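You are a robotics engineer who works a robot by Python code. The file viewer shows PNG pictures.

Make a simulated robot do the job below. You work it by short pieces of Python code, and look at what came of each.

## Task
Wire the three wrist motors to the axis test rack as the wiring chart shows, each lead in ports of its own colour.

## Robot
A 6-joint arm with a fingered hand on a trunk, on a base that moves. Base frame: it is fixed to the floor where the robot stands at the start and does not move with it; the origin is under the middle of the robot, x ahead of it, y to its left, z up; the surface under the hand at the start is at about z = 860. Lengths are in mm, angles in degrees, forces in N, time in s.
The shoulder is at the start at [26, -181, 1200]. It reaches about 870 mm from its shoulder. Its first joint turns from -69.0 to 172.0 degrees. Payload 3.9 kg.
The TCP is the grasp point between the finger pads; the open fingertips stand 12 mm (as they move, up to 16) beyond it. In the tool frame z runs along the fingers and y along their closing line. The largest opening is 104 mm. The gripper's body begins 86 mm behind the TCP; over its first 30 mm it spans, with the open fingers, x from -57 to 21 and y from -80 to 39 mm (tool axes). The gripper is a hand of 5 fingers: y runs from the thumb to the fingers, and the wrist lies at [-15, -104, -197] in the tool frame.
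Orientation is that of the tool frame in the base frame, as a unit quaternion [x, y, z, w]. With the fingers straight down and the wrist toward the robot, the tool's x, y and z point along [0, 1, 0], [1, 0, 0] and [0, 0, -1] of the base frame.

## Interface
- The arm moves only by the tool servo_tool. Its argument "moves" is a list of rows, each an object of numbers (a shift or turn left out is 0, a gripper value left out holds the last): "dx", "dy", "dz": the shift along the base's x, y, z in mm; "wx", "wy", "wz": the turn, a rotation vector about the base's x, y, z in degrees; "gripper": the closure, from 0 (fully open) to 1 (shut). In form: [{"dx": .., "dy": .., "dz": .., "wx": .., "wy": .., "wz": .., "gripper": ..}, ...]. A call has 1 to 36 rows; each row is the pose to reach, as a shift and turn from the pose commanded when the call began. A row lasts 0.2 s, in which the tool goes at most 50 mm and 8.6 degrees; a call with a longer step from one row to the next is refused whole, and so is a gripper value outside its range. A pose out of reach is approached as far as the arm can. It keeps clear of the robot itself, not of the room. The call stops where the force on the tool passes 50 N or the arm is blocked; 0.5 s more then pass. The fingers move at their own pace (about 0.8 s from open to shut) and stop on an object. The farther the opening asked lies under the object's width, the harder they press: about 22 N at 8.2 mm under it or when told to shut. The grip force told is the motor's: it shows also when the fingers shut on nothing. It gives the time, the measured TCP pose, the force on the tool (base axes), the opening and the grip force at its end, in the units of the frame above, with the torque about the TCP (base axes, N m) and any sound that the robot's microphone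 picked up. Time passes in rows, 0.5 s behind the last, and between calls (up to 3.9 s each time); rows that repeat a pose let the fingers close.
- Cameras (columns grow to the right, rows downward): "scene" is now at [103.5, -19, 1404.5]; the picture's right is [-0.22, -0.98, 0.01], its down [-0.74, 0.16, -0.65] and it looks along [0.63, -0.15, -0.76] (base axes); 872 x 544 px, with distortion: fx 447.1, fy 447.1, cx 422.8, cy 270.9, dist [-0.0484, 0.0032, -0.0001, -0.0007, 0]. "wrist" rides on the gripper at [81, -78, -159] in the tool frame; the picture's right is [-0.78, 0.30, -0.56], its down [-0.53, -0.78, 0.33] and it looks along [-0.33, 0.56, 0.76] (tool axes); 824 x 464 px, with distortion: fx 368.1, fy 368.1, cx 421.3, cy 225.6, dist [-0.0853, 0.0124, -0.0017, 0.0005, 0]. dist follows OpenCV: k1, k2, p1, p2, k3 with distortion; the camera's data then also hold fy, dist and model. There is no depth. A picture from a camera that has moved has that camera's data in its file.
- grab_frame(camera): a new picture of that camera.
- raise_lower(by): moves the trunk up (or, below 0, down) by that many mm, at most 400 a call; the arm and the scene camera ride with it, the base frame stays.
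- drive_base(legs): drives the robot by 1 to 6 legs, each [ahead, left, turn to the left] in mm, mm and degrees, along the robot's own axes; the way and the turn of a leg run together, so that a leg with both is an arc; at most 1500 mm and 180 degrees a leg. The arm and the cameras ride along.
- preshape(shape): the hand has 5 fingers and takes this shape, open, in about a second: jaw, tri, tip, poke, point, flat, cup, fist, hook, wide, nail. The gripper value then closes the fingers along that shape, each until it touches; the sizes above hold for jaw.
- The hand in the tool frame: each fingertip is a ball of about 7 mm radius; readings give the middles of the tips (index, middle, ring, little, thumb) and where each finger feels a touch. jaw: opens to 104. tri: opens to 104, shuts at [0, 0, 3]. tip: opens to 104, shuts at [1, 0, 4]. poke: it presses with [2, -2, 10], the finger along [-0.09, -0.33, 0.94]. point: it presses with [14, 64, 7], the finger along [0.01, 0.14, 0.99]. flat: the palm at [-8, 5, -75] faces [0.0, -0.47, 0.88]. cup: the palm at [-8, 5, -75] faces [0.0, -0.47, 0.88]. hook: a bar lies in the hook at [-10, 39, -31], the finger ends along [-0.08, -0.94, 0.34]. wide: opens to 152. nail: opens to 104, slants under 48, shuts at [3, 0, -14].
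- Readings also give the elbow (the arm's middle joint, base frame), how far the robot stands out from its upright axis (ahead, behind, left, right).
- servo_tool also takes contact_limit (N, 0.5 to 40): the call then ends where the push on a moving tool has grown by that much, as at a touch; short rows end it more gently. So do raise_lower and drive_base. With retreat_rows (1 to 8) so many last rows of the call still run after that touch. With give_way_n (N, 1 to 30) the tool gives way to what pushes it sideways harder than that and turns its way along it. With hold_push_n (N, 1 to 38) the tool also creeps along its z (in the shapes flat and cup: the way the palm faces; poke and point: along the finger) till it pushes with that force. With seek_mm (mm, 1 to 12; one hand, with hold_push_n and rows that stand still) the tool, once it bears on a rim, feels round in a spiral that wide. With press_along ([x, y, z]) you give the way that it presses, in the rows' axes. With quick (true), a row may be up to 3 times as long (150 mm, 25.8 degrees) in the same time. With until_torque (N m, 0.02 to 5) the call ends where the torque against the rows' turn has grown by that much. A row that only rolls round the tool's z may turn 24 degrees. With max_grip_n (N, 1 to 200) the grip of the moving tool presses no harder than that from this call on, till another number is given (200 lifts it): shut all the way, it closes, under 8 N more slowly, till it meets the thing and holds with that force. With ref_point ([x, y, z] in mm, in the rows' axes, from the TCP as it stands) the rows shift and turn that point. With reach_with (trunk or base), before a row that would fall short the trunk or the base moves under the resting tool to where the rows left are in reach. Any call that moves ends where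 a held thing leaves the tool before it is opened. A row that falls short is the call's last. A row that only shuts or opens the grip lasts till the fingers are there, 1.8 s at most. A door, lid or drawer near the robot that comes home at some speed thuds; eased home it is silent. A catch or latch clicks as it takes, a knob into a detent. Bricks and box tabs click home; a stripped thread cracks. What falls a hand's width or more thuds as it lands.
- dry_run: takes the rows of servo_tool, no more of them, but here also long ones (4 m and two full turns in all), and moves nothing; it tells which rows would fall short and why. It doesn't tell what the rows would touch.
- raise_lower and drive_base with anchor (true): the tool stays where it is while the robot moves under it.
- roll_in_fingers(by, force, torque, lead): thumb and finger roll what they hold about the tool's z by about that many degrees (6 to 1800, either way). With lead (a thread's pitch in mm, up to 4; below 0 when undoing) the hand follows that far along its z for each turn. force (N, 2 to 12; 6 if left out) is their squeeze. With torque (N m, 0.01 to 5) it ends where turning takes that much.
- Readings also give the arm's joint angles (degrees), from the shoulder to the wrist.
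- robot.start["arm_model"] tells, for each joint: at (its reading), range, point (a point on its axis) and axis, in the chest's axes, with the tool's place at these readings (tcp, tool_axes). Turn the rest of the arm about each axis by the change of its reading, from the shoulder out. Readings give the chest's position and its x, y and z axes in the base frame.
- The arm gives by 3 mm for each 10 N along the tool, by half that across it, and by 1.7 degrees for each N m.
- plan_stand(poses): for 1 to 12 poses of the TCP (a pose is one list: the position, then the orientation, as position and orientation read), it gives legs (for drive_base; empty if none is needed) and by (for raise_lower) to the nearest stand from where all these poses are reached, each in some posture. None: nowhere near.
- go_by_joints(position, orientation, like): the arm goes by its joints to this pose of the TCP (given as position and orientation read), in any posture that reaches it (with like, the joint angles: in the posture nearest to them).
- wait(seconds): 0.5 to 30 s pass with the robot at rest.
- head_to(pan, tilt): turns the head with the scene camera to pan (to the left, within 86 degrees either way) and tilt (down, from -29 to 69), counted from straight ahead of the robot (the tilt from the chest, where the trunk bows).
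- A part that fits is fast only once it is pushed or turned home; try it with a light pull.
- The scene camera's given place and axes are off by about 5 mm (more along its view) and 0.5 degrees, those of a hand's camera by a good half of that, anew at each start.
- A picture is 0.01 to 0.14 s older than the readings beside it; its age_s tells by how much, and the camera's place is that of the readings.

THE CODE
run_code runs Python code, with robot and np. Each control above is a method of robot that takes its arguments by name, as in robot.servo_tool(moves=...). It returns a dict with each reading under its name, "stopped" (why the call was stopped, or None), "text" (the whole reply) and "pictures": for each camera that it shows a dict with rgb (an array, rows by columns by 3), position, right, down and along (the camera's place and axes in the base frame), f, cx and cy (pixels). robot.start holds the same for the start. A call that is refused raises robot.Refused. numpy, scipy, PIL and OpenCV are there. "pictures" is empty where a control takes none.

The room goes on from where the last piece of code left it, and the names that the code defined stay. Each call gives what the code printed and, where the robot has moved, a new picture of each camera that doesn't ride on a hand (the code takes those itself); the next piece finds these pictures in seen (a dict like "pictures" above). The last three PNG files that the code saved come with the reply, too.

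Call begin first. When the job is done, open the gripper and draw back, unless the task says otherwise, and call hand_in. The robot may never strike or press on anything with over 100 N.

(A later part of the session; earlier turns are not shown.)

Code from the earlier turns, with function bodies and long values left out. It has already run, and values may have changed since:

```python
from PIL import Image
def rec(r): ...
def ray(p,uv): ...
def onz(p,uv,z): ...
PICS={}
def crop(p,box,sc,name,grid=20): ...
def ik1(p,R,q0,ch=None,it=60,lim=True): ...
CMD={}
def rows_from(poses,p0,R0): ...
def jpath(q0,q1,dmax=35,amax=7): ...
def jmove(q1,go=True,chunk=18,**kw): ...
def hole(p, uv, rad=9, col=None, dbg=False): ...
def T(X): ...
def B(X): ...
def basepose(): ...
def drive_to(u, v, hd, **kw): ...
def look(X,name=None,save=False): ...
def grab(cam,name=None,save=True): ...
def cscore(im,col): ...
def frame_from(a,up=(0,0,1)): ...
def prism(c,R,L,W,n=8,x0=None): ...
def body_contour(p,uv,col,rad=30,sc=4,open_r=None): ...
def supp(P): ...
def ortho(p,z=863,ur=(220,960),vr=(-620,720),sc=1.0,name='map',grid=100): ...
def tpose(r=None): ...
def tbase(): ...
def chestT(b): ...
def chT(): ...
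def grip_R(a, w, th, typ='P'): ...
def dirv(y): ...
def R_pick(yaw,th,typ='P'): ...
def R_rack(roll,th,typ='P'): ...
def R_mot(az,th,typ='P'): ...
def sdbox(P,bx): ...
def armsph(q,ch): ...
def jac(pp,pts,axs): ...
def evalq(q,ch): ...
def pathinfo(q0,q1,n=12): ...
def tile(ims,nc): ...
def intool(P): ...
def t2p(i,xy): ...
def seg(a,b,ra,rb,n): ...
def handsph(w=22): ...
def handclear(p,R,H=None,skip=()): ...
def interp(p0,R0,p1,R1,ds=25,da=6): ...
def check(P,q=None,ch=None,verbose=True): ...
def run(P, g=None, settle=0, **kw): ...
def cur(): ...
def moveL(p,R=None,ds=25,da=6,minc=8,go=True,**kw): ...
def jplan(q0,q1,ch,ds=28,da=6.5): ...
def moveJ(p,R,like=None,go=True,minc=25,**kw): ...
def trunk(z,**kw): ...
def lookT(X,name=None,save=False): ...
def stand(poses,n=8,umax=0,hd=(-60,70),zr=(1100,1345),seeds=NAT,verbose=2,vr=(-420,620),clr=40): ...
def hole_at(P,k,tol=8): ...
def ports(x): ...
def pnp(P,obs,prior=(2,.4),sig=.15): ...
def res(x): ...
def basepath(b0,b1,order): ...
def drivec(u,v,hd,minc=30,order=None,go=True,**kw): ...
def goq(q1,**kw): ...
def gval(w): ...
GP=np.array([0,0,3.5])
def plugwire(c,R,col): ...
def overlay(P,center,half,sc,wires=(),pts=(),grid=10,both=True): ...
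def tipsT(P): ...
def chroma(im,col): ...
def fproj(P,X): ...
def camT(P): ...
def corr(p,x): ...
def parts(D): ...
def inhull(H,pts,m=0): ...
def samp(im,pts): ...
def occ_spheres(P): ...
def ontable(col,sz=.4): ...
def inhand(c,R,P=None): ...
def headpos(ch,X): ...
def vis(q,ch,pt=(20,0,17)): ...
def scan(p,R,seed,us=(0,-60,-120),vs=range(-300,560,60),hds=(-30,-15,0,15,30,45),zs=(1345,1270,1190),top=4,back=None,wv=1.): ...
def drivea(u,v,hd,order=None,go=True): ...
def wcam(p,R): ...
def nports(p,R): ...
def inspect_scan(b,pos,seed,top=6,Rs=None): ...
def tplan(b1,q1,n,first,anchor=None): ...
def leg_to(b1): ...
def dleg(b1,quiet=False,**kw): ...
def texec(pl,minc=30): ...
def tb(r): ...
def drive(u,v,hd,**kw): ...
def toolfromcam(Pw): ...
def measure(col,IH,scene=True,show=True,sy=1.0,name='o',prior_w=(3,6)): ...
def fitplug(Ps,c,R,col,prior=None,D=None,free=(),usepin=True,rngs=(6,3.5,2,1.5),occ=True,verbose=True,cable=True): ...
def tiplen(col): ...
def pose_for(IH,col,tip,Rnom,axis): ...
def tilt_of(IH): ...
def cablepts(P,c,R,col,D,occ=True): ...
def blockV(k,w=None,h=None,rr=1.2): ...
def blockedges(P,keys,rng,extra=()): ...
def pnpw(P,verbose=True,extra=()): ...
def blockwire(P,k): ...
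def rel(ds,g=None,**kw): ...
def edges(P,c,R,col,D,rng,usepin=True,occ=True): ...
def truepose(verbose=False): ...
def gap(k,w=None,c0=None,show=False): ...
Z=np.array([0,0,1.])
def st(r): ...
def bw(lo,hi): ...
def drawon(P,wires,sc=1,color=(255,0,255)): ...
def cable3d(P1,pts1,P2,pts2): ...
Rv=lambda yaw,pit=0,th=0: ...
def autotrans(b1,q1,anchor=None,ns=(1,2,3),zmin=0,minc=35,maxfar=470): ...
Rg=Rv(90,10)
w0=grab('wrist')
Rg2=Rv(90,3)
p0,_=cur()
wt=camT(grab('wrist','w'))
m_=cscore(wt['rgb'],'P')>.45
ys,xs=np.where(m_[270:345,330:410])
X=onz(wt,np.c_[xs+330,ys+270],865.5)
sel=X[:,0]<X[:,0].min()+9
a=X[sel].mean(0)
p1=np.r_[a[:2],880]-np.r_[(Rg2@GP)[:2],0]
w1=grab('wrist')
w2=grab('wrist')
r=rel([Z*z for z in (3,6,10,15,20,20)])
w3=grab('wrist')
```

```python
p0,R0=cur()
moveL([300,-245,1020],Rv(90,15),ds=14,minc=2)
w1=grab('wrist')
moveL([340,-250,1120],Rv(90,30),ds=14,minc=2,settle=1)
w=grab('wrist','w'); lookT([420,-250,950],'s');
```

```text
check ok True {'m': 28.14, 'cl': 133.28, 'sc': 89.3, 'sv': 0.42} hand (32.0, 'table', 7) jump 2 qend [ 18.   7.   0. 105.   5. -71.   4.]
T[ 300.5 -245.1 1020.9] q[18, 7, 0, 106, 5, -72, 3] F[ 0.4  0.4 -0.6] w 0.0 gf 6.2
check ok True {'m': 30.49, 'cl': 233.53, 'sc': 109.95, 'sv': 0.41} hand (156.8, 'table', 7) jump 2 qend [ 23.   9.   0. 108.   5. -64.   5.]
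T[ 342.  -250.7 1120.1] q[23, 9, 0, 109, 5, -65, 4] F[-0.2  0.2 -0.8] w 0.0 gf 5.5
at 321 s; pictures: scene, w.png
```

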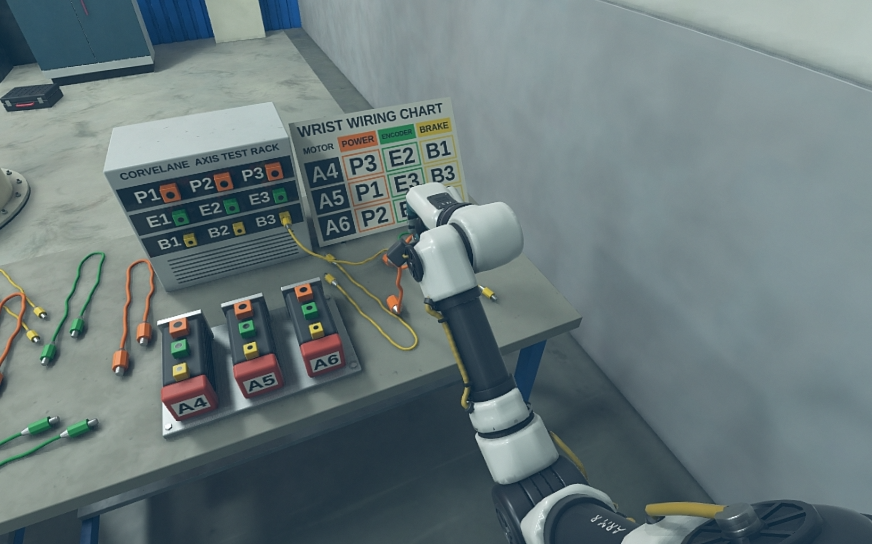

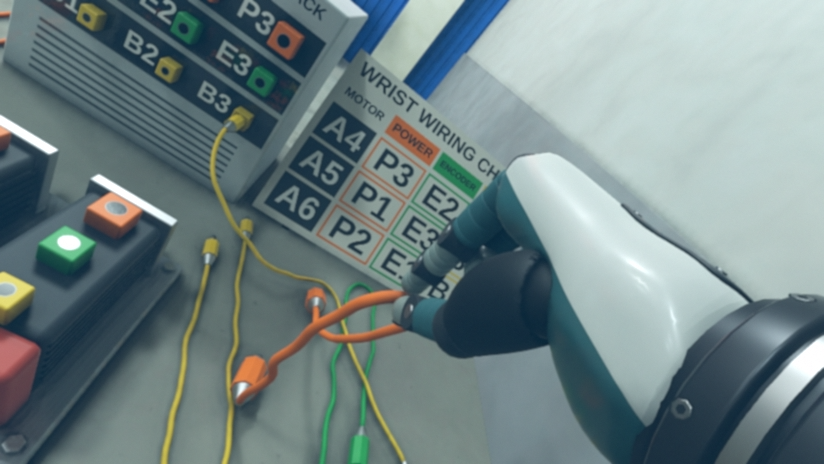

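```python
moveL([400,-270,1200],Rv(90,42),ds=10,minc=2)
moveL([420,-280,1268],Rv(90,52),ds=8,minc=2,settle=3)
w=grab('wrist','w'); lookT([420,-280,1000],'s');
```

```text
check ok True {'m': 32.19, 'cl': 284.98, 'sc': 134.41, 'sv': 0.41} hand (224.6, 'A6body', 7) jump 1 qend [ 32.  12.   0. 100.   8. -54.   4.]
T[ 399.1 -270.4 1200.7] q[32, 12, 0, 101, 7, -54, 4] F[ 0.6  0.3 -0.4] w 0.0 gf 5.8
check ok True {'m': 34.76, 'cl': 287.25, 'sc': 177.47, 'sv': 0.4} hand (294.3, 'rack', 0) jump 1 qend [ 37.  13.   0.  99.   9. -47.   4.]
T[ 420.4 -280.6 1267.2] q[37, 13, 0, 99, 9, -47, 4] F[ 0.   1.  -0.6] w 0.0 gf 6.3 mF[-0.5  0.  -1.1]
at 330 s; pictures: scene, w.png
```

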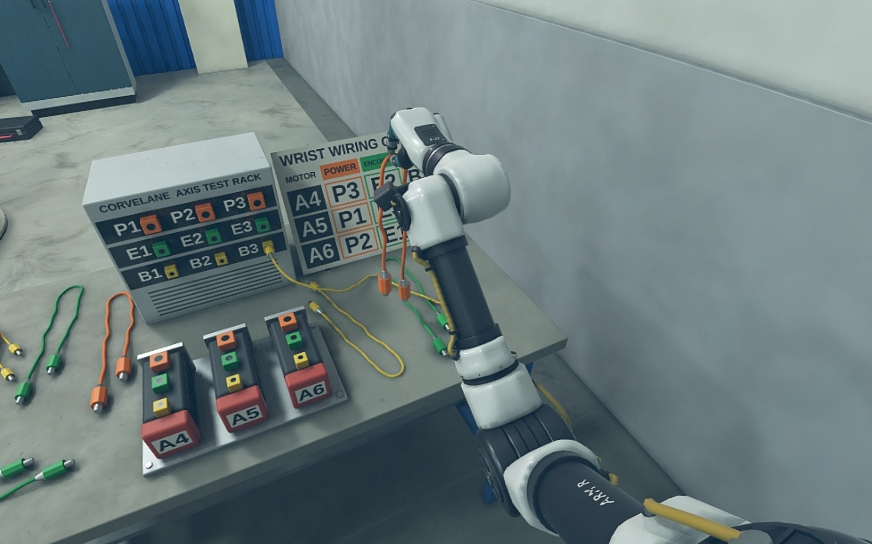

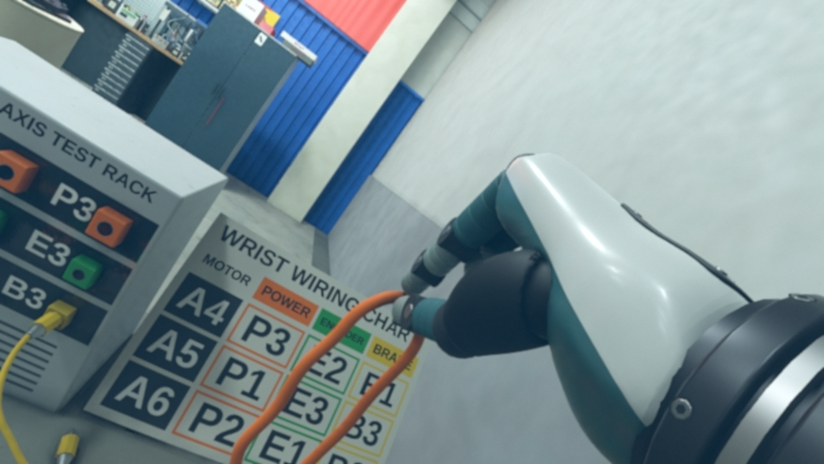

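```python
s1=camT(PICS['s'])
def onu(P,uv,u): d=ray(P,uv); return P['position']+d*(u-P['position'][0])/d[0]
for u in (420,440): print(onu(s1,(385,296),u),onu(s1,(404,303),u))
b=tbase(); dleg([b[0],b[1]-120,b[2]]); rec(robot.wait(seconds=1.5))
s2=camT(lookT([420,-400,1000],'s'))
```

```text
[ 420.   -251.63  968.98] [ 420.   -291.99  933.5 ]
[ 440.   -258.68  949.68] [ 440.   -300.34  913.05]
  base [-269.3 -110.6    1.4 1347.1] err [ 2.3  1.4 -0.5] T[ 420.9 -400.2 1267.1] q[37, 13, 0, 99, 8, -47, 4] F[ 0.  -0.8 -0.6] w 0.0 gf 6.0
at 339 s; pictures: scene
```

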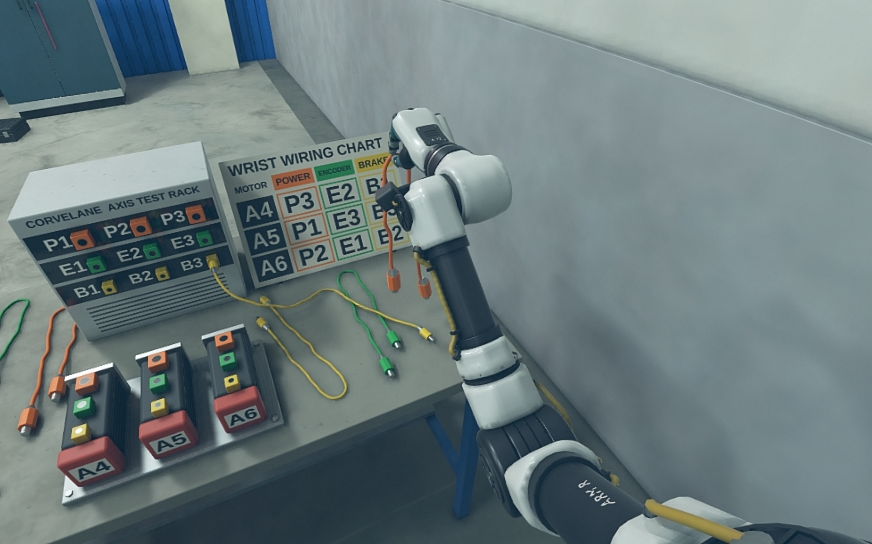

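```python
print('corner',onz(s2,(521,357),860))
b=tbase(); dleg([b[0]-60,b[1]-118,b[2]])
p0,R0=cur(); moveL([310,-518,1245],Rv(90,50),ds=6)
rec(robot.wait(seconds=10))
s2=camT(lookT([350,-480,1000],'s'))
crop(PICS['s'],(340,200,520,380),4,'c1',20)
```

```text
corner [ 243.33 -590.86  860.  ]
  base [-329.  -232.5    1.4 1346.4] err [ 0.3 -4.2 -0.1] T[ 358.1 -521.7 1267.2] q[37, 13, 0, 99, 9, -47, 4] F[-0.3 -0.6 -1.9] w 0.0 gf 6.6
check ok True {'m': 34.37, 'cl': 332.89, 'sc': 166.59, 'sv': 0.41} hand (361.4, 'table', 7) jump 1 qend [ 28.  16.   0. 110.   8. -51.   8.]
T[ 311.4 -516.8 1244.9] q[28, 16, 0, 110, 9, -51, 8] F[ 0.5 -1.1 -0.8] w 0.0 gf 6.2
at 361 s; pictures: scene, c1.png
```

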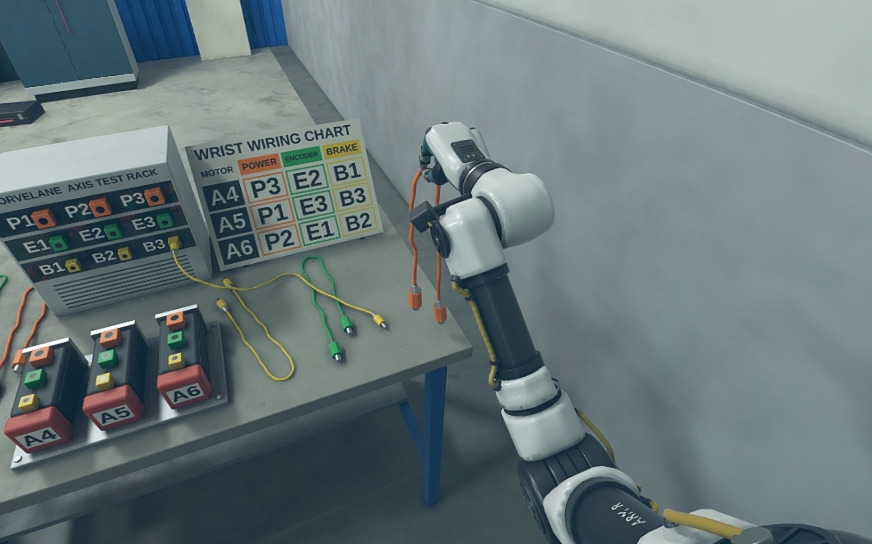

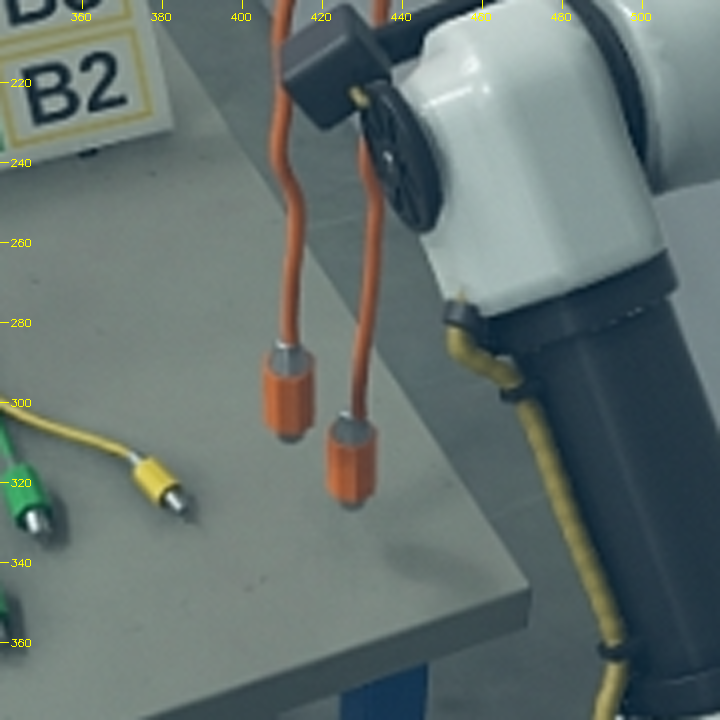

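```python
print(onu(s2,(412,309),318),onu(s2,(427.5,326),318))
moveL([318,-512,1212],Rv(90,48),ds=4)
moveL([345,-512,1196],Rv(90,46),ds=5)
moveL([420,-512,1160],Rv(90,42),ds=8,settle=2)
s2=camT(lookT([380,-480,950],'s'))
crop(PICS['s'],(340,220,520,380),4,'c1',20)
```

```text
[ 318.   -492.66  937.93] [ 318.   -526.78  874.08]
check ok True {'m': 34.37, 'cl': 335.8, 'sc': 157.86, 'sv': 0.41} hand (328.7, 'table', 7) jump 1 qend [ 27.  14.   0. 107.   7. -48.   7.]
T[ 319.9 -508.5 1211.4] q[27, 14, 0, 107, 8, -48, 6] F[ 0.9  0.1 -0.5] w 0.0 gf 5.7
check ok True {'m': 35.08, 'cl': 323.38, 'sc': 159.69, 'sv': 0.41} hand (313.1, 'table', 7) jump 1 qend [ 30.  12.   0.  99.   8. -47.   4.]
T[ 347.4 -509.2 1196.2] q[31, 12, 0, 100, 7, -47, 4] F[ 0.5 -0.7 -0.7] w 0.0 gf 6.3
check ok True {'m': 31.91, 'cl': 298.23, 'sc': 174.41, 'sv': 0.34} hand (277.9, 'table', 7) jump 2 qend [ 42.   9.   0.  76.   9. -39.  -1.]
T[ 421.7 -508.9 1161.1] q[42, 9, 0, 76, 8, -39, -1] F[-0.  -0.7 -0.6] w 0.0 gf 5.8 mF[0.6 0.3 0. ]
at 374 s; pictures: scene, c1.png
```

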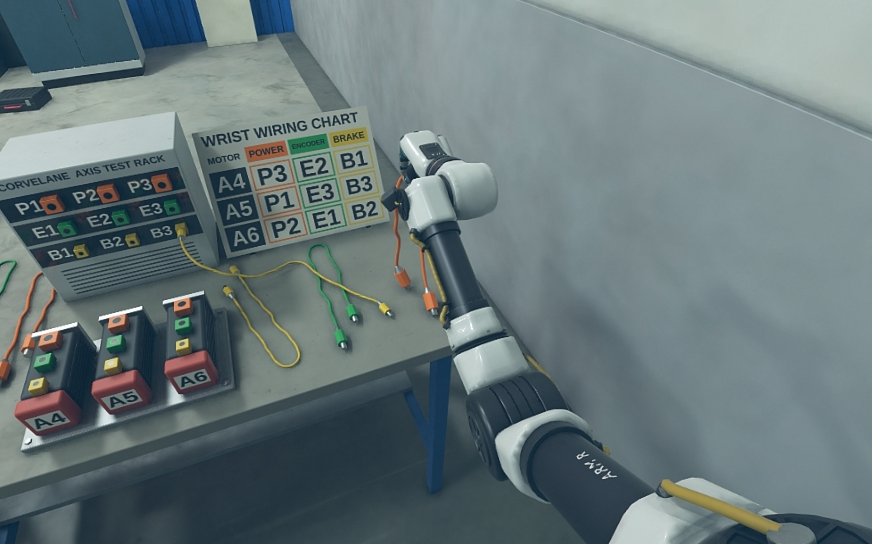

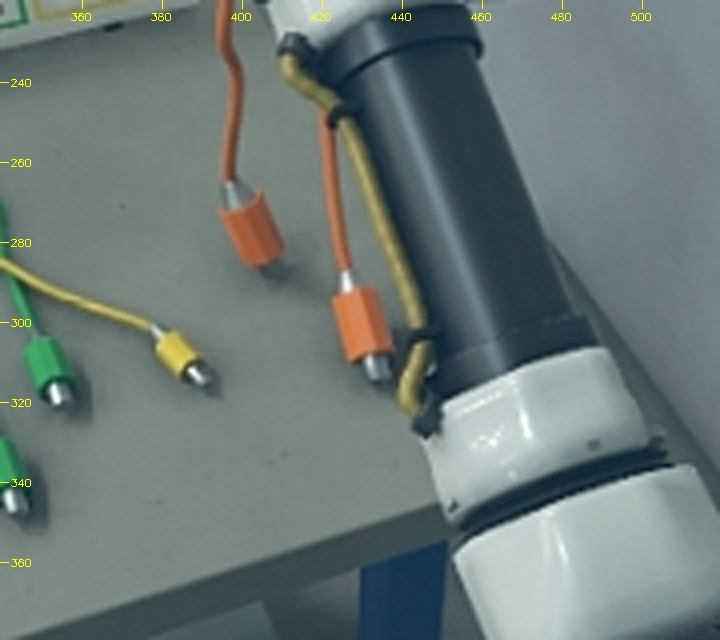

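```python
moveL([425,-512,1120],Rv(90,38),ds=10)
b=tbase(); dleg([b[0]+90,b[1],b[2]])
p0,_=cur(); moveL([500,-520,1020],Rv(90,25),ds=14)
b=tbase(); dleg([b[0]+100,b[1],b[2]])
moveL([622,-525,886],Rv(90,12),ds=14,settle=1)
r=rel([Z*0]*3,g=gval(24),max_grip_n=200)
moveL([600,-520,1000],Rv(90,12),ds=14,settle=1)
w=grab('wrist','w'); s2=camT(lookT([450,-400,880],'s'))
```

```text
check ok True {'m': 31.49, 'cl': 283.63, 'sc': 216.19, 'sv': 0.33} hand (238.7, 'table', 7) jump 2 qend [ 42.   8.   0.  70.   9. -38.  -2.]
T[ 427.5 -509.5 1120.2] q[42, 8, 0, 70, 9, -38, -2] F[-1.2 -1.3 -0.7] w 0.0 gf 6.1
  base [-236.7 -229.8    1.7 1346.2] err [2.2 2.7 0.2] T[ 517.1 -508.2 1120.3] q[42, 8, 0, 70, 9, -38, -2] F[-0.   0.1 -0.2] w 0.0 gf 5.8
check ok True {'m': 31.34, 'cl': 212.0, 'sc': 218.15, 'sv': 0.32} hand (142.0, 'table', 7) jump 2 qend [ 43.   9.   0.  59.  10. -40.  -4.]
T[ 499.5 -519.1 1019.4] q[42, 9, 0, 60, 10, -40, -4] F[ 0.2  0.3 -0.1] w 0.0 gf 5.9
  base [-138.5 -230.7    1.5 1346.3] err [-1.7 -0.9 -0.2] T[ 601.1 -519.3 1019.2] q[42, 9, 0, 60, 10, -40, -4] F[ 0.7 -0.6 -0.1] w 0.0 gf 6.5
check ok False {'m': 13.99, 'cl': 118.32, 'sc': 224.88, 'sv': 0.02} hand (11.7, 'table', 7) jump 15 qend [ 53.   7.   0.  24.   8. -29.  -6.]
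Traceback (most recent call last):
  File "code81", line 6, in <module>
    moveL([622,-525,886],Rv(90,12),ds=14,settle=1)
    ~~~~~^^^^^^^^^^^^^^^^^^^^^^^^^^^^^^^^^^^^^^^^^
  File "code22", line 51, in moveL
    assert ok and w['cl']>5 and hc[0]>minc and j<25,'path check failed'
           ^^^^^^^^^^^^^^^^^^^^^^^^^^^^^^^^^^^^^^^^
AssertionError: path check failed
at 382 s; pictures: scene
```

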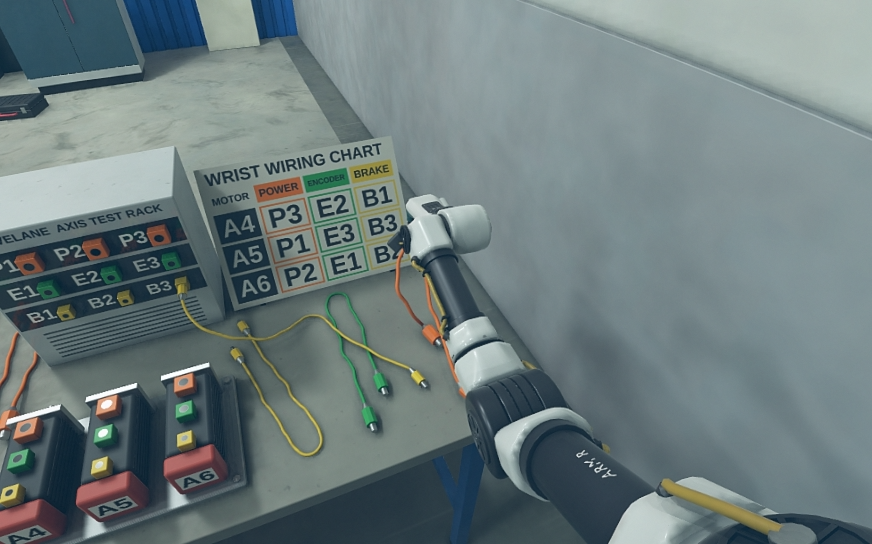

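```python
moveL([610,-530,1010],Rv(90,20),ds=14)
trunk(1346-105)
moveL([625,-535,886],Rv(90,14),ds=10,settle=1)
r=rel([Z*0]*3,g=gval(24),max_grip_n=200)
moveL([560,-480,1050],Rv(90,14),ds=18,settle=1)
w=grab('wrist','w'); s2=camT(lookT([450,-400,880],'s'))
```

```text
check ok True {'m': 31.98, 'cl': 199.77, 'sc': 231.93, 'sv': 0.25} hand (80.5, 'chart1', 0) jump 7 qend [ 49.   9.   0.  48.  12. -41.  -7.]
T[ 608.5 -529.2 1010.8] q[48, 9, 0, 50, 11, -42, -6] F[-0.2 -0.1  0.6] w 0.0 gf 6.3
T[ 607.5 -529.7  907.5] q[48, 10, 0, 56, 11, -44, -5] F[ 0.4 -1.  -0.7] w 0.0 gf 6.1
  chest [-138.64 -230.65    1.54 1241.4 ]
check ok True {'m': 27.29, 'cl': 97.47, 'sc': 249.89, 'sv': 0.12} hand (11.1, 'table', 7) jump 11 qend [ 61.   9.   0.  29.  12. -38. -10.]
T[ 626.5 -535.6  883.9] q[60, 9, 0, 31, 12, -39, -10] F[0.1 0.  0.7] w 0.0 gf 6.5
T[ 626.7 -535.7  883.9] q[60, 9, 0, 31, 12, -39, -10] F[0.3 0.3 0.3] w 22.6 gf 0.1 mF[ 0.1 -0.   0.1]
check ok True {'m': 28.3, 'cl': 112.38, 'sc': 233.99, 'sv': 0.19} hand (26.0, 'table', 7) jump 9 qend [ 51.   5.   0.  80.   4. -78.   0.]
T[ 559.2 -479.5 1049.7] q[51, 5, 0, 80, 4, -78, 0] F[ 0.   0.4 -0.4] w 22.6 gf 0.0
at 392 s; pictures: scene, w.png
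```

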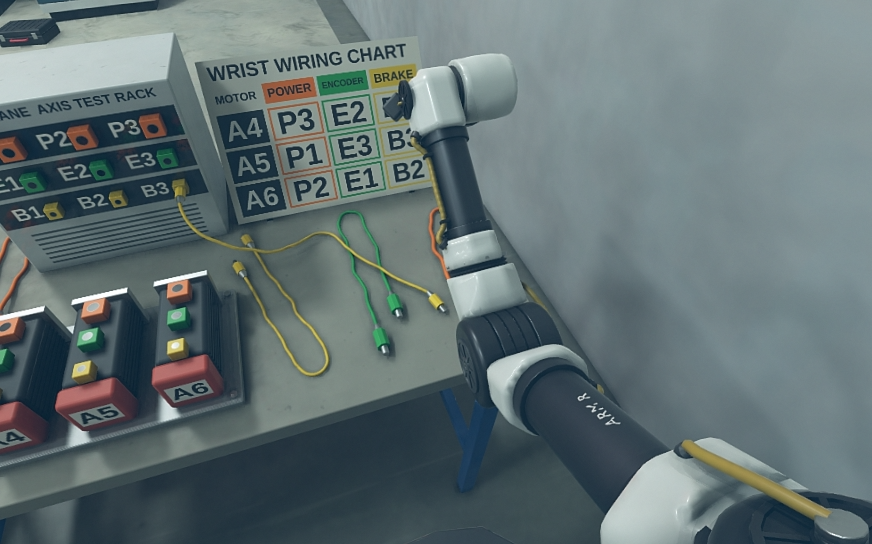

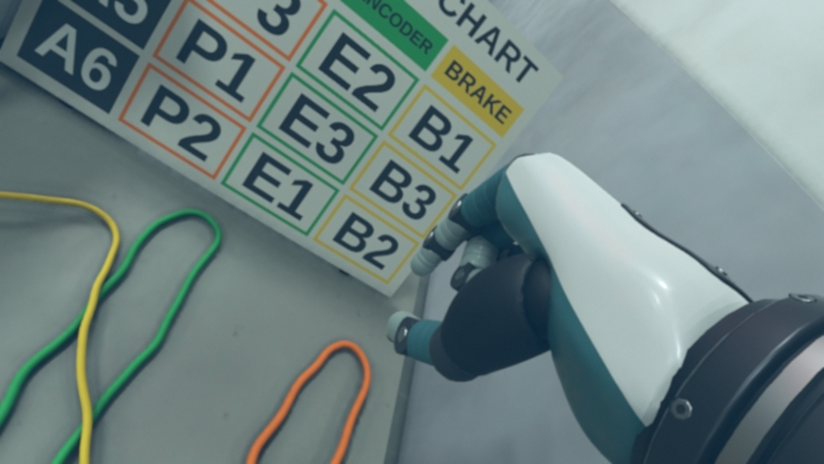

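```python
trunk(1345)
b1=np.array([-255,10,2,1345.]); Rg2=Rv(90,3); q1,ok=ik1(np.array([312,-235,1080.]),Rg2,[12,9,0,87,8,-52,2],chestT(b1)); print(q1,ok)
texec(autotrans(b1,q1,zmin=1020))
moveL([322,-238,900],Rg2,g=gval(20),settle=2)
wt=camT(grab('wrist','w'))
m_=cscore(wt['rgb'],'B')>.5; ys,xs=np.where(m_[240:380,300:410]); X=onz(wt,np.c_[xs+300,ys+240],863); sel=X[:,0]<X[:,0].min()+5.5; a=X[sel].mean(0); print(a,X[:,0].min())
lookT([400,-300,870],'s');
```

```text
T[ 559.1 -480.8 1150.6] q[51, 5, 0, 77, 4, -76, 0] F[-0.4 -0.3  1.1] w 22.6 gf 0.0
  chest [-138.64 -230.65    1.54 1344.3 ]
[ 30.97   6.58   0.   103.22   5.24 -94.2    2.97] True
  plan: n 1 arm {'m': 20.8, 'cl': 206.61, 'sc': 157.61, 'sv': 0.4} det -1.05 hand 184 box [ 312. -481. 1079.] [ 518. -235. 1126.] far 0
T[ 429.3 -476.4 1080.3] q[31, 6, 0, 103, 5, -94, 3] F[ 0.  -0.1  0.7] w 22.6 gf 0.1
check ok True {'m': 24.38, 'cl': 126.68, 'sc': 121.44, 'sv': 0.42} hand (28.5, 'table', 7) jump 4 qend [ 21.   6.   0.  83.   4. -64.   2.]
T[ 322.6 -238.5  898.5] q[20, 6, 0, 84, 4, -64, 2] F[-1.2 -0.6  0.2] w 19.9 gf 0.1 mF[ 0.2  0.1 -0.1]
[ 312.05 -224.06  863.  ] 308.9816962998452
at 401 s; pictures: scene, w.png
```

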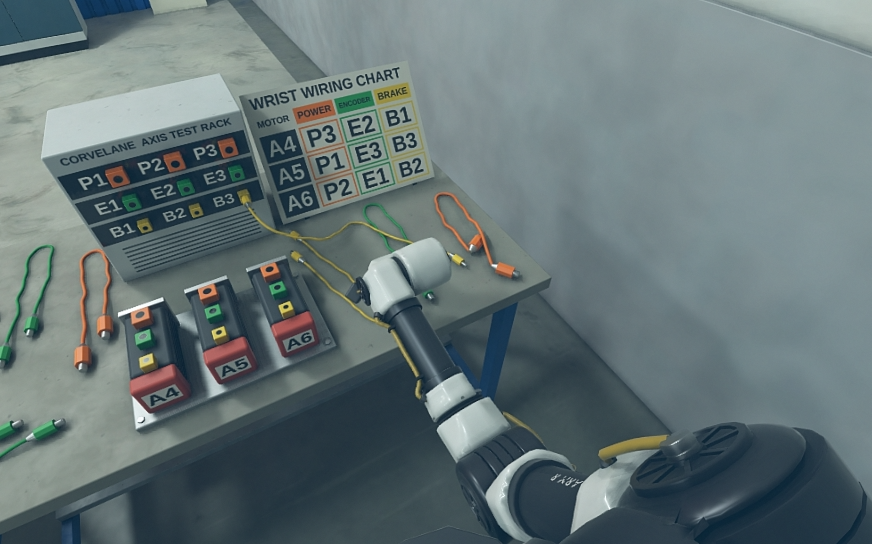

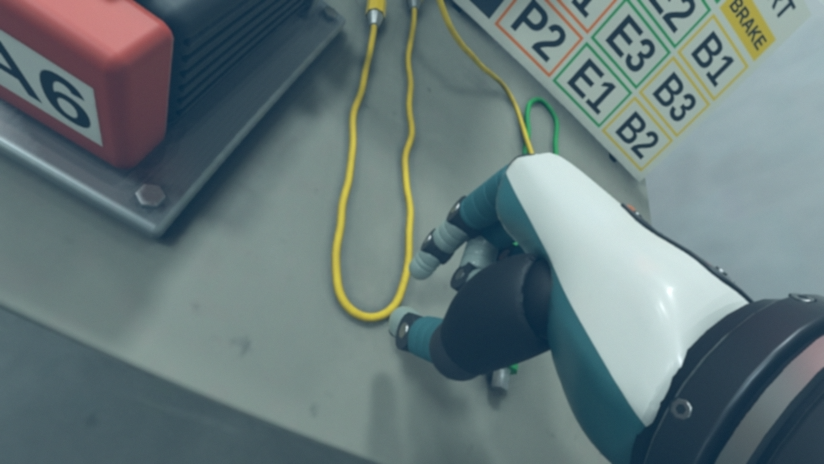

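```python
def cordpinch(a,R,press=5):
    p1=np.r_[a[:2],880]-np.r_[(R@GP)[:2],0]
    moveL(p1,R,minc=1,settle=1,g=gval(19))
    r=rel([-Z*z for z in np.arange(1,14,1.)],contact_limit=press)
    r=rel([-Z*1.]*3)
    w1=grab('wrist')
    r=rel([Z*0]*4,g=1.0,max_grip_n=6)
    w2=grab('wrist')
    r=rel([Z*z for z in (3,6,10,15,22,30,30)])
    w3=grab('wrist')
    Image.fromarray(tile([crop(x,(340,230,480,360),2.5,None,0) for x in (w1,w2,w3)],3)).save('o.png')
cordpinch(np.array([311.5,-226]),Rg2)
```

```text
check ok True {'m': 26.86, 'cl': 106.68, 'sc': 104.34, 'sv': 0.45} hand (8.5, 'table', 7) jump 2 qend [ 18.   4.   0.  83.   2. -61.   2.]
T[ 311.7 -226.8  879.6] q[18, 4, 0, 83, 3, -62, 2] F[0.7 0.5 0.9] w 17.1 gf 0.0
T[ 312.2 -226.5  873.5] q[18, 4, 0, 82, 3, -60, 2] F[0.2 0.8 2.9] w 15.8 gf 0.1
  STOPPED: stopped in row 10: the force on the tool changed by as much as was asked; the commanded po t:----T
T[ 312.1 -226.5  873.1] q[18, 4, 0, 82, 3, -60, 2] F[0.8 0.8 2.3] w 17.6 gf 0.0 t:----T mF[0.1 0.6 2.2]
T[ 311.5 -227.6  874.4] q[18, 4, 0, 82, 3, -60, 2] F[-0.6  0.5  4.6] w 0.1 gf 6.3 mF[-0.9  0.5  3.4]
T[ 310.5 -227.9  900.9] q[19, 4, 0, 87, 3, -66, 2] F[-0.1  0.5 -0.3] w 0.1 gf 5.8
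at 410 s; pictures: scene, o.png
```

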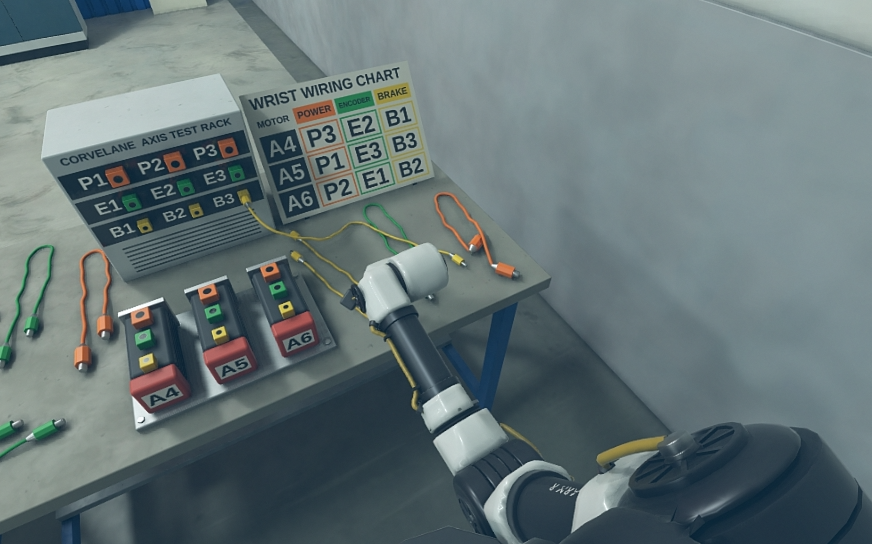

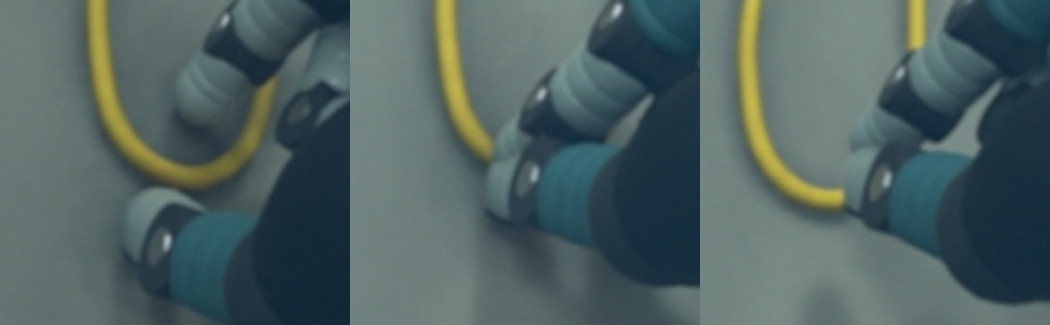

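```python
r=rel([Z*10,Z*20]); r=rec(robot.preshape(shape='nail')); CMD.pop('v',None)
r=rel([Z*0]*3,g=gval(17)); print(r['fingertips'])
wt=camT(grab('wrist','w'))
m_=cscore(wt['rgb'],'B')>.5; ys,xs=np.where(m_[240:380,300:420]); X=onz(wt,np.c_[xs+300,ys+240],863); sel=X[:,0]<X[:,0].min()+5.5; a=X[sel].mean(0); print(a,X[:,0].min())
```

```text
T[ 312.9 -228.7  921.9] q[19, 4, 0, 90, 3, -69, 2] F[ 0.3  0.1 -0.1] w 0.1 gf 5.6
T[ 312.8 -228.6  921.8] q[19, 4, 0, 90, 3, -69, 2] F[ 0.1 -0.1 -0.4] w 17.0 gf 0.1 mF[0.1 0.1 0.1]
[[3.2, 15.7, -13.6], [-9.2, -4.2, -47.8], [-24.3, -7.2, -54.9], [-35.7, -7.8, -61.7], [2.2, -16.6, -15.0]]
[ 312.33 -225.31  863.  ] 309.1470091341175
at 415 s; pictures: scene, w.png
```

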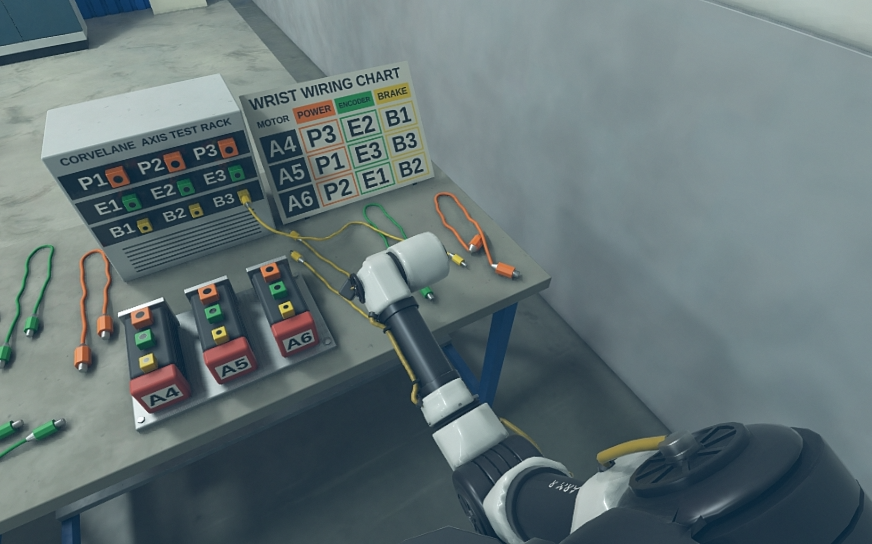

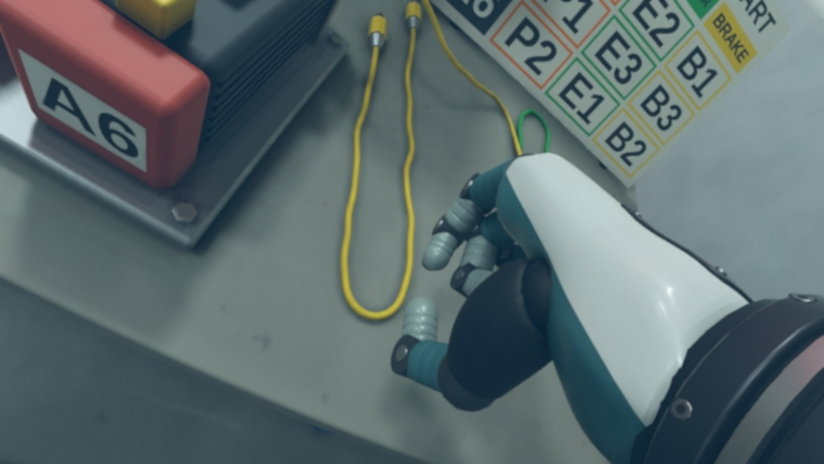

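```python
Rn=Rv(90,0); p1=np.r_[311.5,-226,864]-np.r_[(Rn@np.array([2.7,-.4,-14]))[:2],0]
run(interp(*cur(),p1,Rn,15),settle=1)
r=rel([-Z*z for z in np.arange(1,16,1.)],contact_limit=3)
r=rel([Z*0]*4,hold_push_n=3,press_along=[0,0,-1])
w1=grab('wrist')
r=rel([Z*0]*4,g=1.0,max_grip_n=5,hold_push_n=3,press_along=[0,0,-1])
w2=grab('wrist')
r=rel([Z*z for z in (4,10,18,26,34,34)])
w3=grab('wrist')
Image.fromarray(tile([crop(x,(340,230,480,360),2.5,None,0) for x in (w1,w2,w3)],3)).save('o.png')
```

```text
T[ 311.9 -226.4  863.6] q[20, 4, 0, 79, 2, -62, 2] F[ 0.5 -0.2  0. ] w 17.0 gf 0.0
T[ 310.4 -227.8  852.8] q[20, 4, 0, 77, 2, -60, 2] F[0.2 0.6 2.5] w 16.5 gf 0.1
  STOPPED: stopped in row 15: the force on the tool changed by as much as was asked; the commanded po t:i----
T[ 310.5 -227.7  852.6] q[20, 4, 0, 77, 2, -60, 2] F[ 0.6 -0.4  3.6] w 16.2 gf 0.0 t:i---- mF[0.  0.5 2.5]
T[ 310.7 -228.3  852.7] q[19, 4, 0, 77, 2, -60, 2] F[-0.3 -1.1  2.4] w 0.0 gf 5.1 t:i---T mF[ 0.  -0.4  2.8]
T[ 310.2 -226.   885.8] q[20, 4, 0, 83, 2, -66, 2] F[ 0.2  0.4 -0.6] w 0.0 gf 4.9
at 425 s; pictures: scene, o.png
```

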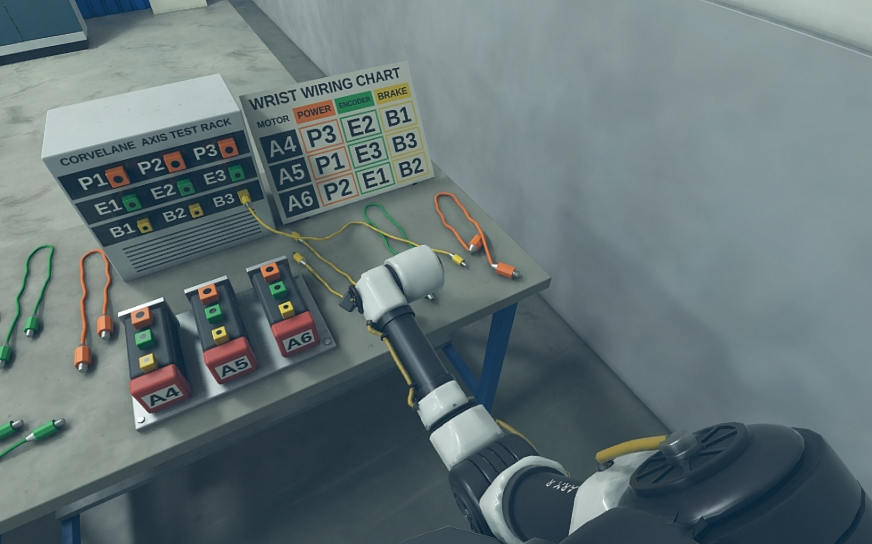

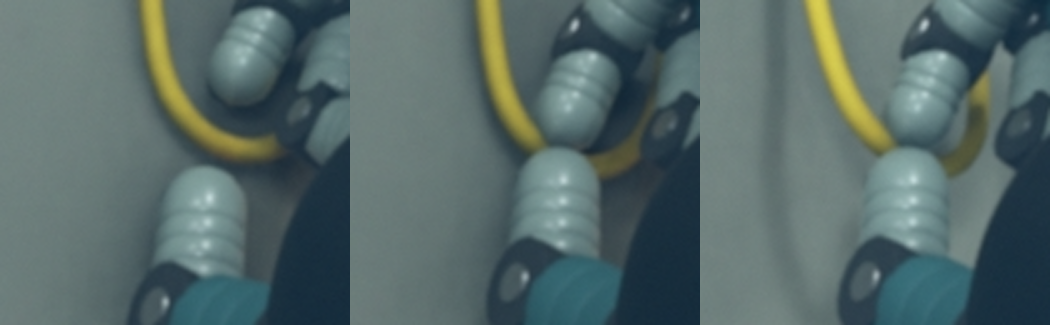

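```python
moveL([260,-255,940],Rv(90,5),ds=12,minc=0)
moveL([235,-275,1030],Rv(90,15),ds=12)
moveL([300,-255,1130],Rv(90,32),ds=12)
w1=grab('wrist')
moveL([350,-225,1215],Rv(90,48),ds=9,settle=3)
s2=camT(lookT([400,-250,1000],'s'))
crop(PICS['s'],(300,200,480,380),4,'c1',20)
```

```text
check ok True {'m': 27.42, 'cl': 122.81, 'sc': 90.96, 'sv': 0.42} hand (22.8, 'table', 0) jump 3 qend [ 10.  11.   0. 104.   8. -72.   5.]
T[ 260.8 -257.3  940.1] q[9, 11, 0, 105, 8, -72, 5] F[-0.4 -0.3  0. ] w 0.0 gf 5.3
check ok True {'m': 21.77, 'cl': 182.38, 'sc': 91.87, 'sv': 0.29} hand (78.9, 'table', 7) jump 2 qend [  3.  22.   0. 122.  13. -73.  14.]
T[ 236.6 -276.1 1028.9] q[3, 22, 0, 122, 14, -72, 14] F[-0.2  0.   0. ] w 0.0 gf 4.6
check ok True {'m': 21.68, 'cl': 262.79, 'sc': 110.56, 'sv': 0.29} hand (164.6, 'table', 7) jump 1 qend [ 14.  15.   0. 121.   7. -66.  10.]
T[ 300.  -257.1 1128.4] q[14, 16, 0, 122, 8, -66, 11] F[-0.9 -0.3 -0.5] w 0.0 gf 5.1
check ok True {'m': 23.25, 'cl': 292.66, 'sc': 110.21, 'sv': 0.33} hand (232.7, 'A6body', 7) jump 1 qend [ 23.   6.   0. 117.   1. -55.   5.]
T[ 351.7 -227.4 1214.8] q[22, 6, 0, 118, 1, -55, 5] F[-0.5 -0.4 -1. ] w 0.0 gf 4.8 mF[ 0.4  0.1 -0.5]
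at 438 s; pictures: scene, c1.png
```

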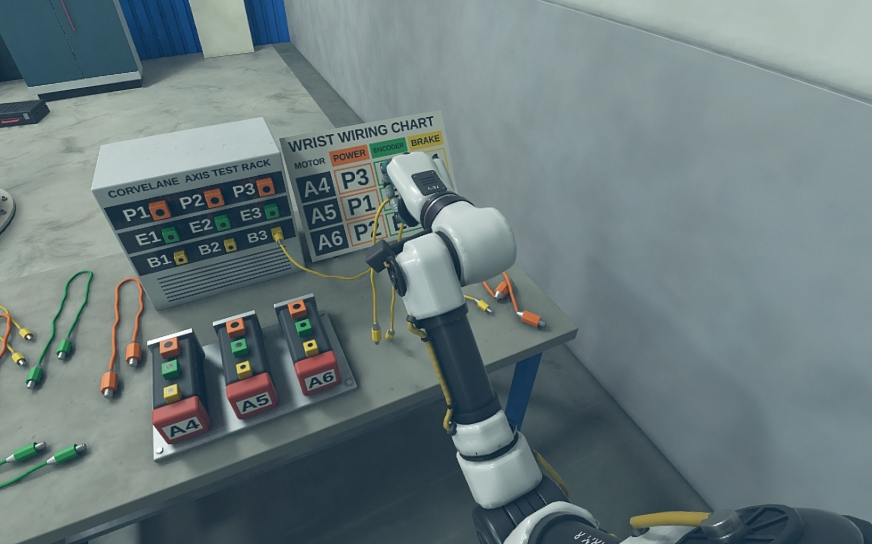

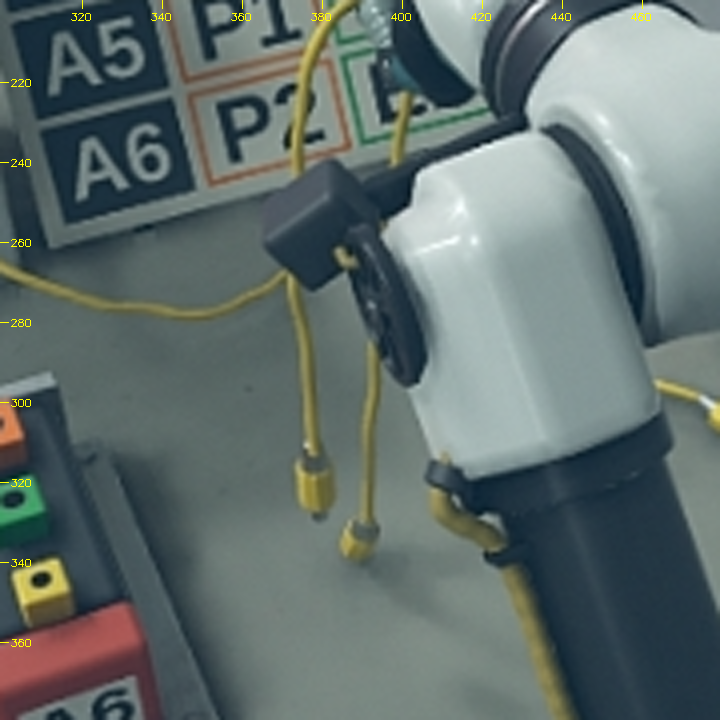

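```python
moveL([352,-225,1245],Rv(90,48),ds=5)
moveL([318,-222,1245],Rv(90,48),ds=4)
rec(robot.wait(seconds=6))
s2=camT(grab('scene','s',False)); c1_=crop(PICS['s'],(320,250,460,390),3,None,20)
moveL([322,-222,1218],Rv(90,48),ds=4)
moveL([350,-222,1200],Rv(90,46),ds=5)
moveL([420,-222,1150],Rv(90,40),ds=8,settle=1)
s2=camT(grab('scene','s',False)); Image.fromarray(tile([c1_,crop(PICS['s'],(320,250,460,390),3,None,20)],2)).save('o.png')
```

```text
check ok True {'m': 26.45, 'cl': 292.95, 'sc': 117.3, 'sv': 0.38} hand (279.4, 'A6ports', 7) jump 1 qend [ 27.   6.   0. 118.   1. -60.   5.]
T[ 352.5 -227.7 1244.2] q[27, 6, 0, 118, 1, -60, 5] F[-0.5  0.2  0.1] w 0.0 gf 5.2
check ok True {'m': 18.82, 'cl': 296.98, 'sc': 106.32, 'sv': 0.32} hand (301.3, 'A6ports', 7) jump 1 qend [ 23.   6.   0. 125.   0. -63.   5.]
T[ 317.4 -224.8 1244.7] q[23, 6, 0, 126, 1, -63, 5] F[-0.3 -0.3 -0.7] w 0.0 gf 5.0
check ok True {'m': 19.13, 'cl': 303.92, 'sc': 95.97, 'sv': 0.33} hand (277.9, 'A6ports', 7) jump 1 qend [ 19.   6.   0. 123.   0. -58.   5.]
T[ 321.6 -222.1 1217.5] q[19, 6, 0, 124, 0, -58, 5] F[-0.2 -0.3 -0.9] w 0.0 gf 4.5
check ok True {'m': 21.83, 'cl': 291.09, 'sc': 98.01, 'sv': 0.35} hand (261.7, 'A6ports', 7) jump 2 qend [ 22.   5.   0. 116.   0. -55.   4.]
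T[ 351.9 -222.9 1200.9] q[22, 5, 0, 117, 0, -55, 5] F[ 0.2 -0.4 -0.5] w 0.0 gf 4.9
check ok True {'m': 26.94, 'cl': 250.11, 'sc': 114.0, 'sv': 0.4} hand (222.2, 'A6ports', 7) jump 2 qend [ 30.   4.   0.  96.   1. -50.   3.]
T[ 420.1 -223.7 1149.1] q[30, 4, 0, 97, 1, -50, 3] F[-0.   1.3 -0.9] w 0.0 gf 5.3
at 461 s; pictures: scene, o.png
```

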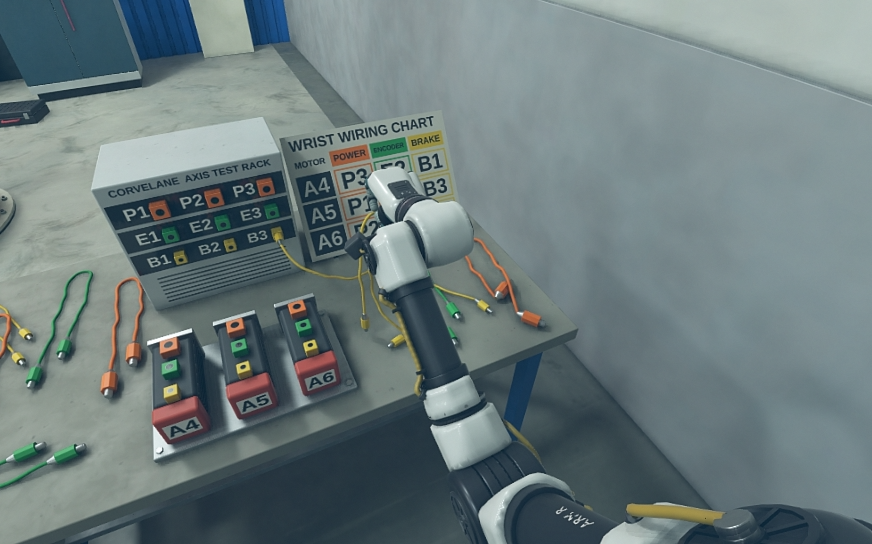

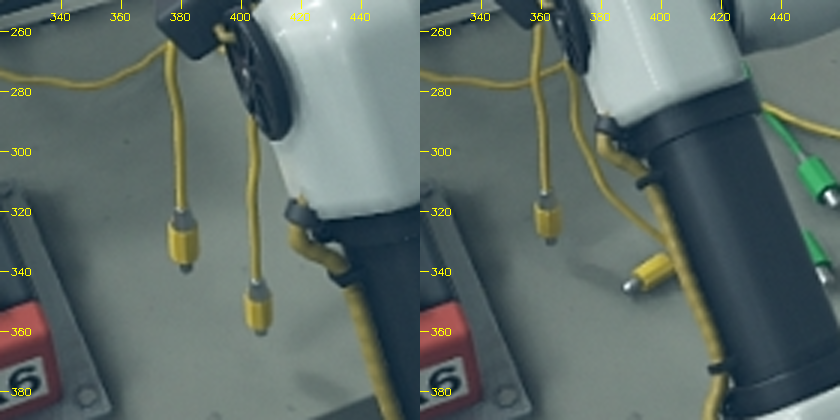

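```python
moveL([450,-222,1115],Rv(90,36),ds=7)
moveL([490,-226,1070],Rv(90,30),ds=10)
b=tbase(); dleg([b[0]+100,b[1],b[2]])
moveL([595,-235,1000],Rv(90,20),ds=12)
trunk(1345-90)
p0,_=cur(); moveL([610,-240,885],Rv(90,12),ds=10,settle=1,minc=0)
r=rel([Z*0]*3,g=gval(24),max_grip_n=200)
moveL([600,-240,960],Rv(90,12),ds=12,minc=0)
moveL([520,-330,1080],Rv(110,14),ds=25,settle=1)
r=rec(robot.preshape(shape='tip')); CMD.pop('v',None); rel([Z*0]*3,g=gval(30))
w=grab('wrist','w'); s2=camT(lookT([450,-300,880],'s'))
```

```text
check ok True {'m': 26.57, 'cl': 223.59, 'sc': 156.16, 'sv': 0.39} hand (195.3, 'A6body', 7) jump 2 qend [ 34.   4.   0.  85.   1. -46.   2.]
T[ 450.2 -222.3 1113.6] q[34, 4, 0, 86, 1, -47, 2] F[ 0.8 -0.3  0.3] w 0.0 gf 5.0
check ok True {'m': 26.56, 'cl': 192.14, 'sc': 178.09, 'sv': 0.35} hand (161.7, 'A6fl', 7) jump 3 qend [ 42.   4.   0.  66.   2. -41.   1.]
T[ 491.1 -227.  1070.2] q[41, 4, 0, 68, 2, -42, 1] F[ 0.1 -0.7 -0.5] w 0.0 gf 4.7
  base [-156.8   12.9    2.2 1345.2] err [ 4.5 -2.1  0. ] T[ 589.9 -227.2 1070.1] q[42, 4, 0, 68, 2, -42, 1] F[ 0.8 -0.8 -0.1] w 0.0 gf 4.7
check ok True {'m': 26.86, 'cl': 160.29, 'sc': 210.59, 'sv': 0.27} hand (85.5, 'chart1', 0) jump 4 qend [ 48.   4.   0.  49.   3. -40.  -1.]
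T[ 595.4 -234.3 1000.9] q[47, 4, 0, 50, 3, -40, -1] F[-0.7 -0.9  0.1] w 0.0 gf 5.6
T[ 595.8 -234.8  911.8] q[47, 4, 0, 54, 3, -42, 0] F[ 0.4  0.7 -0.6] w 0.0 gf 5.1
  chest [-156.92   12.85    2.24 1254.7 ]
check ok True {'m': 20.56, 'cl': 85.58, 'sc': 236.91, 'sv': 0.08} hand (10.7, 'table', 7) jump 12 qend [ 63.   4.   0.  23.   4. -35.  -3.]
T[ 609.9 -239.4  883.8] q[60, 4, 0, 27, 4, -37, -3] F[ 0.4 -0.7  0.1] w 0.0 gf 4.9
T[ 610.1 -239.4  884.2] q[60, 4, 0, 27, 4, -37, -3] F[ 0.6 -1.2 -0.3] w 22.7 gf 0.0 mF[0.  0.1 0. ]
check ok True {'m': 27.52, 'cl': 93.79, 'sc': 257.97, 'sv': 0.13} hand (21.4, 'table', 7) jump 5 qend [ 57.   5.   0.  48.   4. -54.  -1.]
T[ 598.5 -240.7  959.6] q[56, 5, 0, 50, 4, -56, -1] F[-0.2 -0.8  0.1] w 22.7 gf 0.0
check ok True {'m': 30.31, 'cl': 134.14, 'sc': 256.68, 'sv': 0.29} hand (79.6, 'chart1', 0) jump 6 qend [ 53.  26.   0.  76.  40. -81. -20.]
T[ 519.8 -330.3 1078.2] q[53, 26, 0, 77, 40, -82, -19] F[-0.1 -0.2 -0.4] w 22.7 gf 0.1
T[ 519.9 -330.3 1078.2] q[53, 26, 0, 77, 40, -82, -19] F[ 0.1  0.6 -0.5] w 28.4 gf 0.1 mF[0.1 0.  0.1]
at 484 s; pictures: scene, w.png
```

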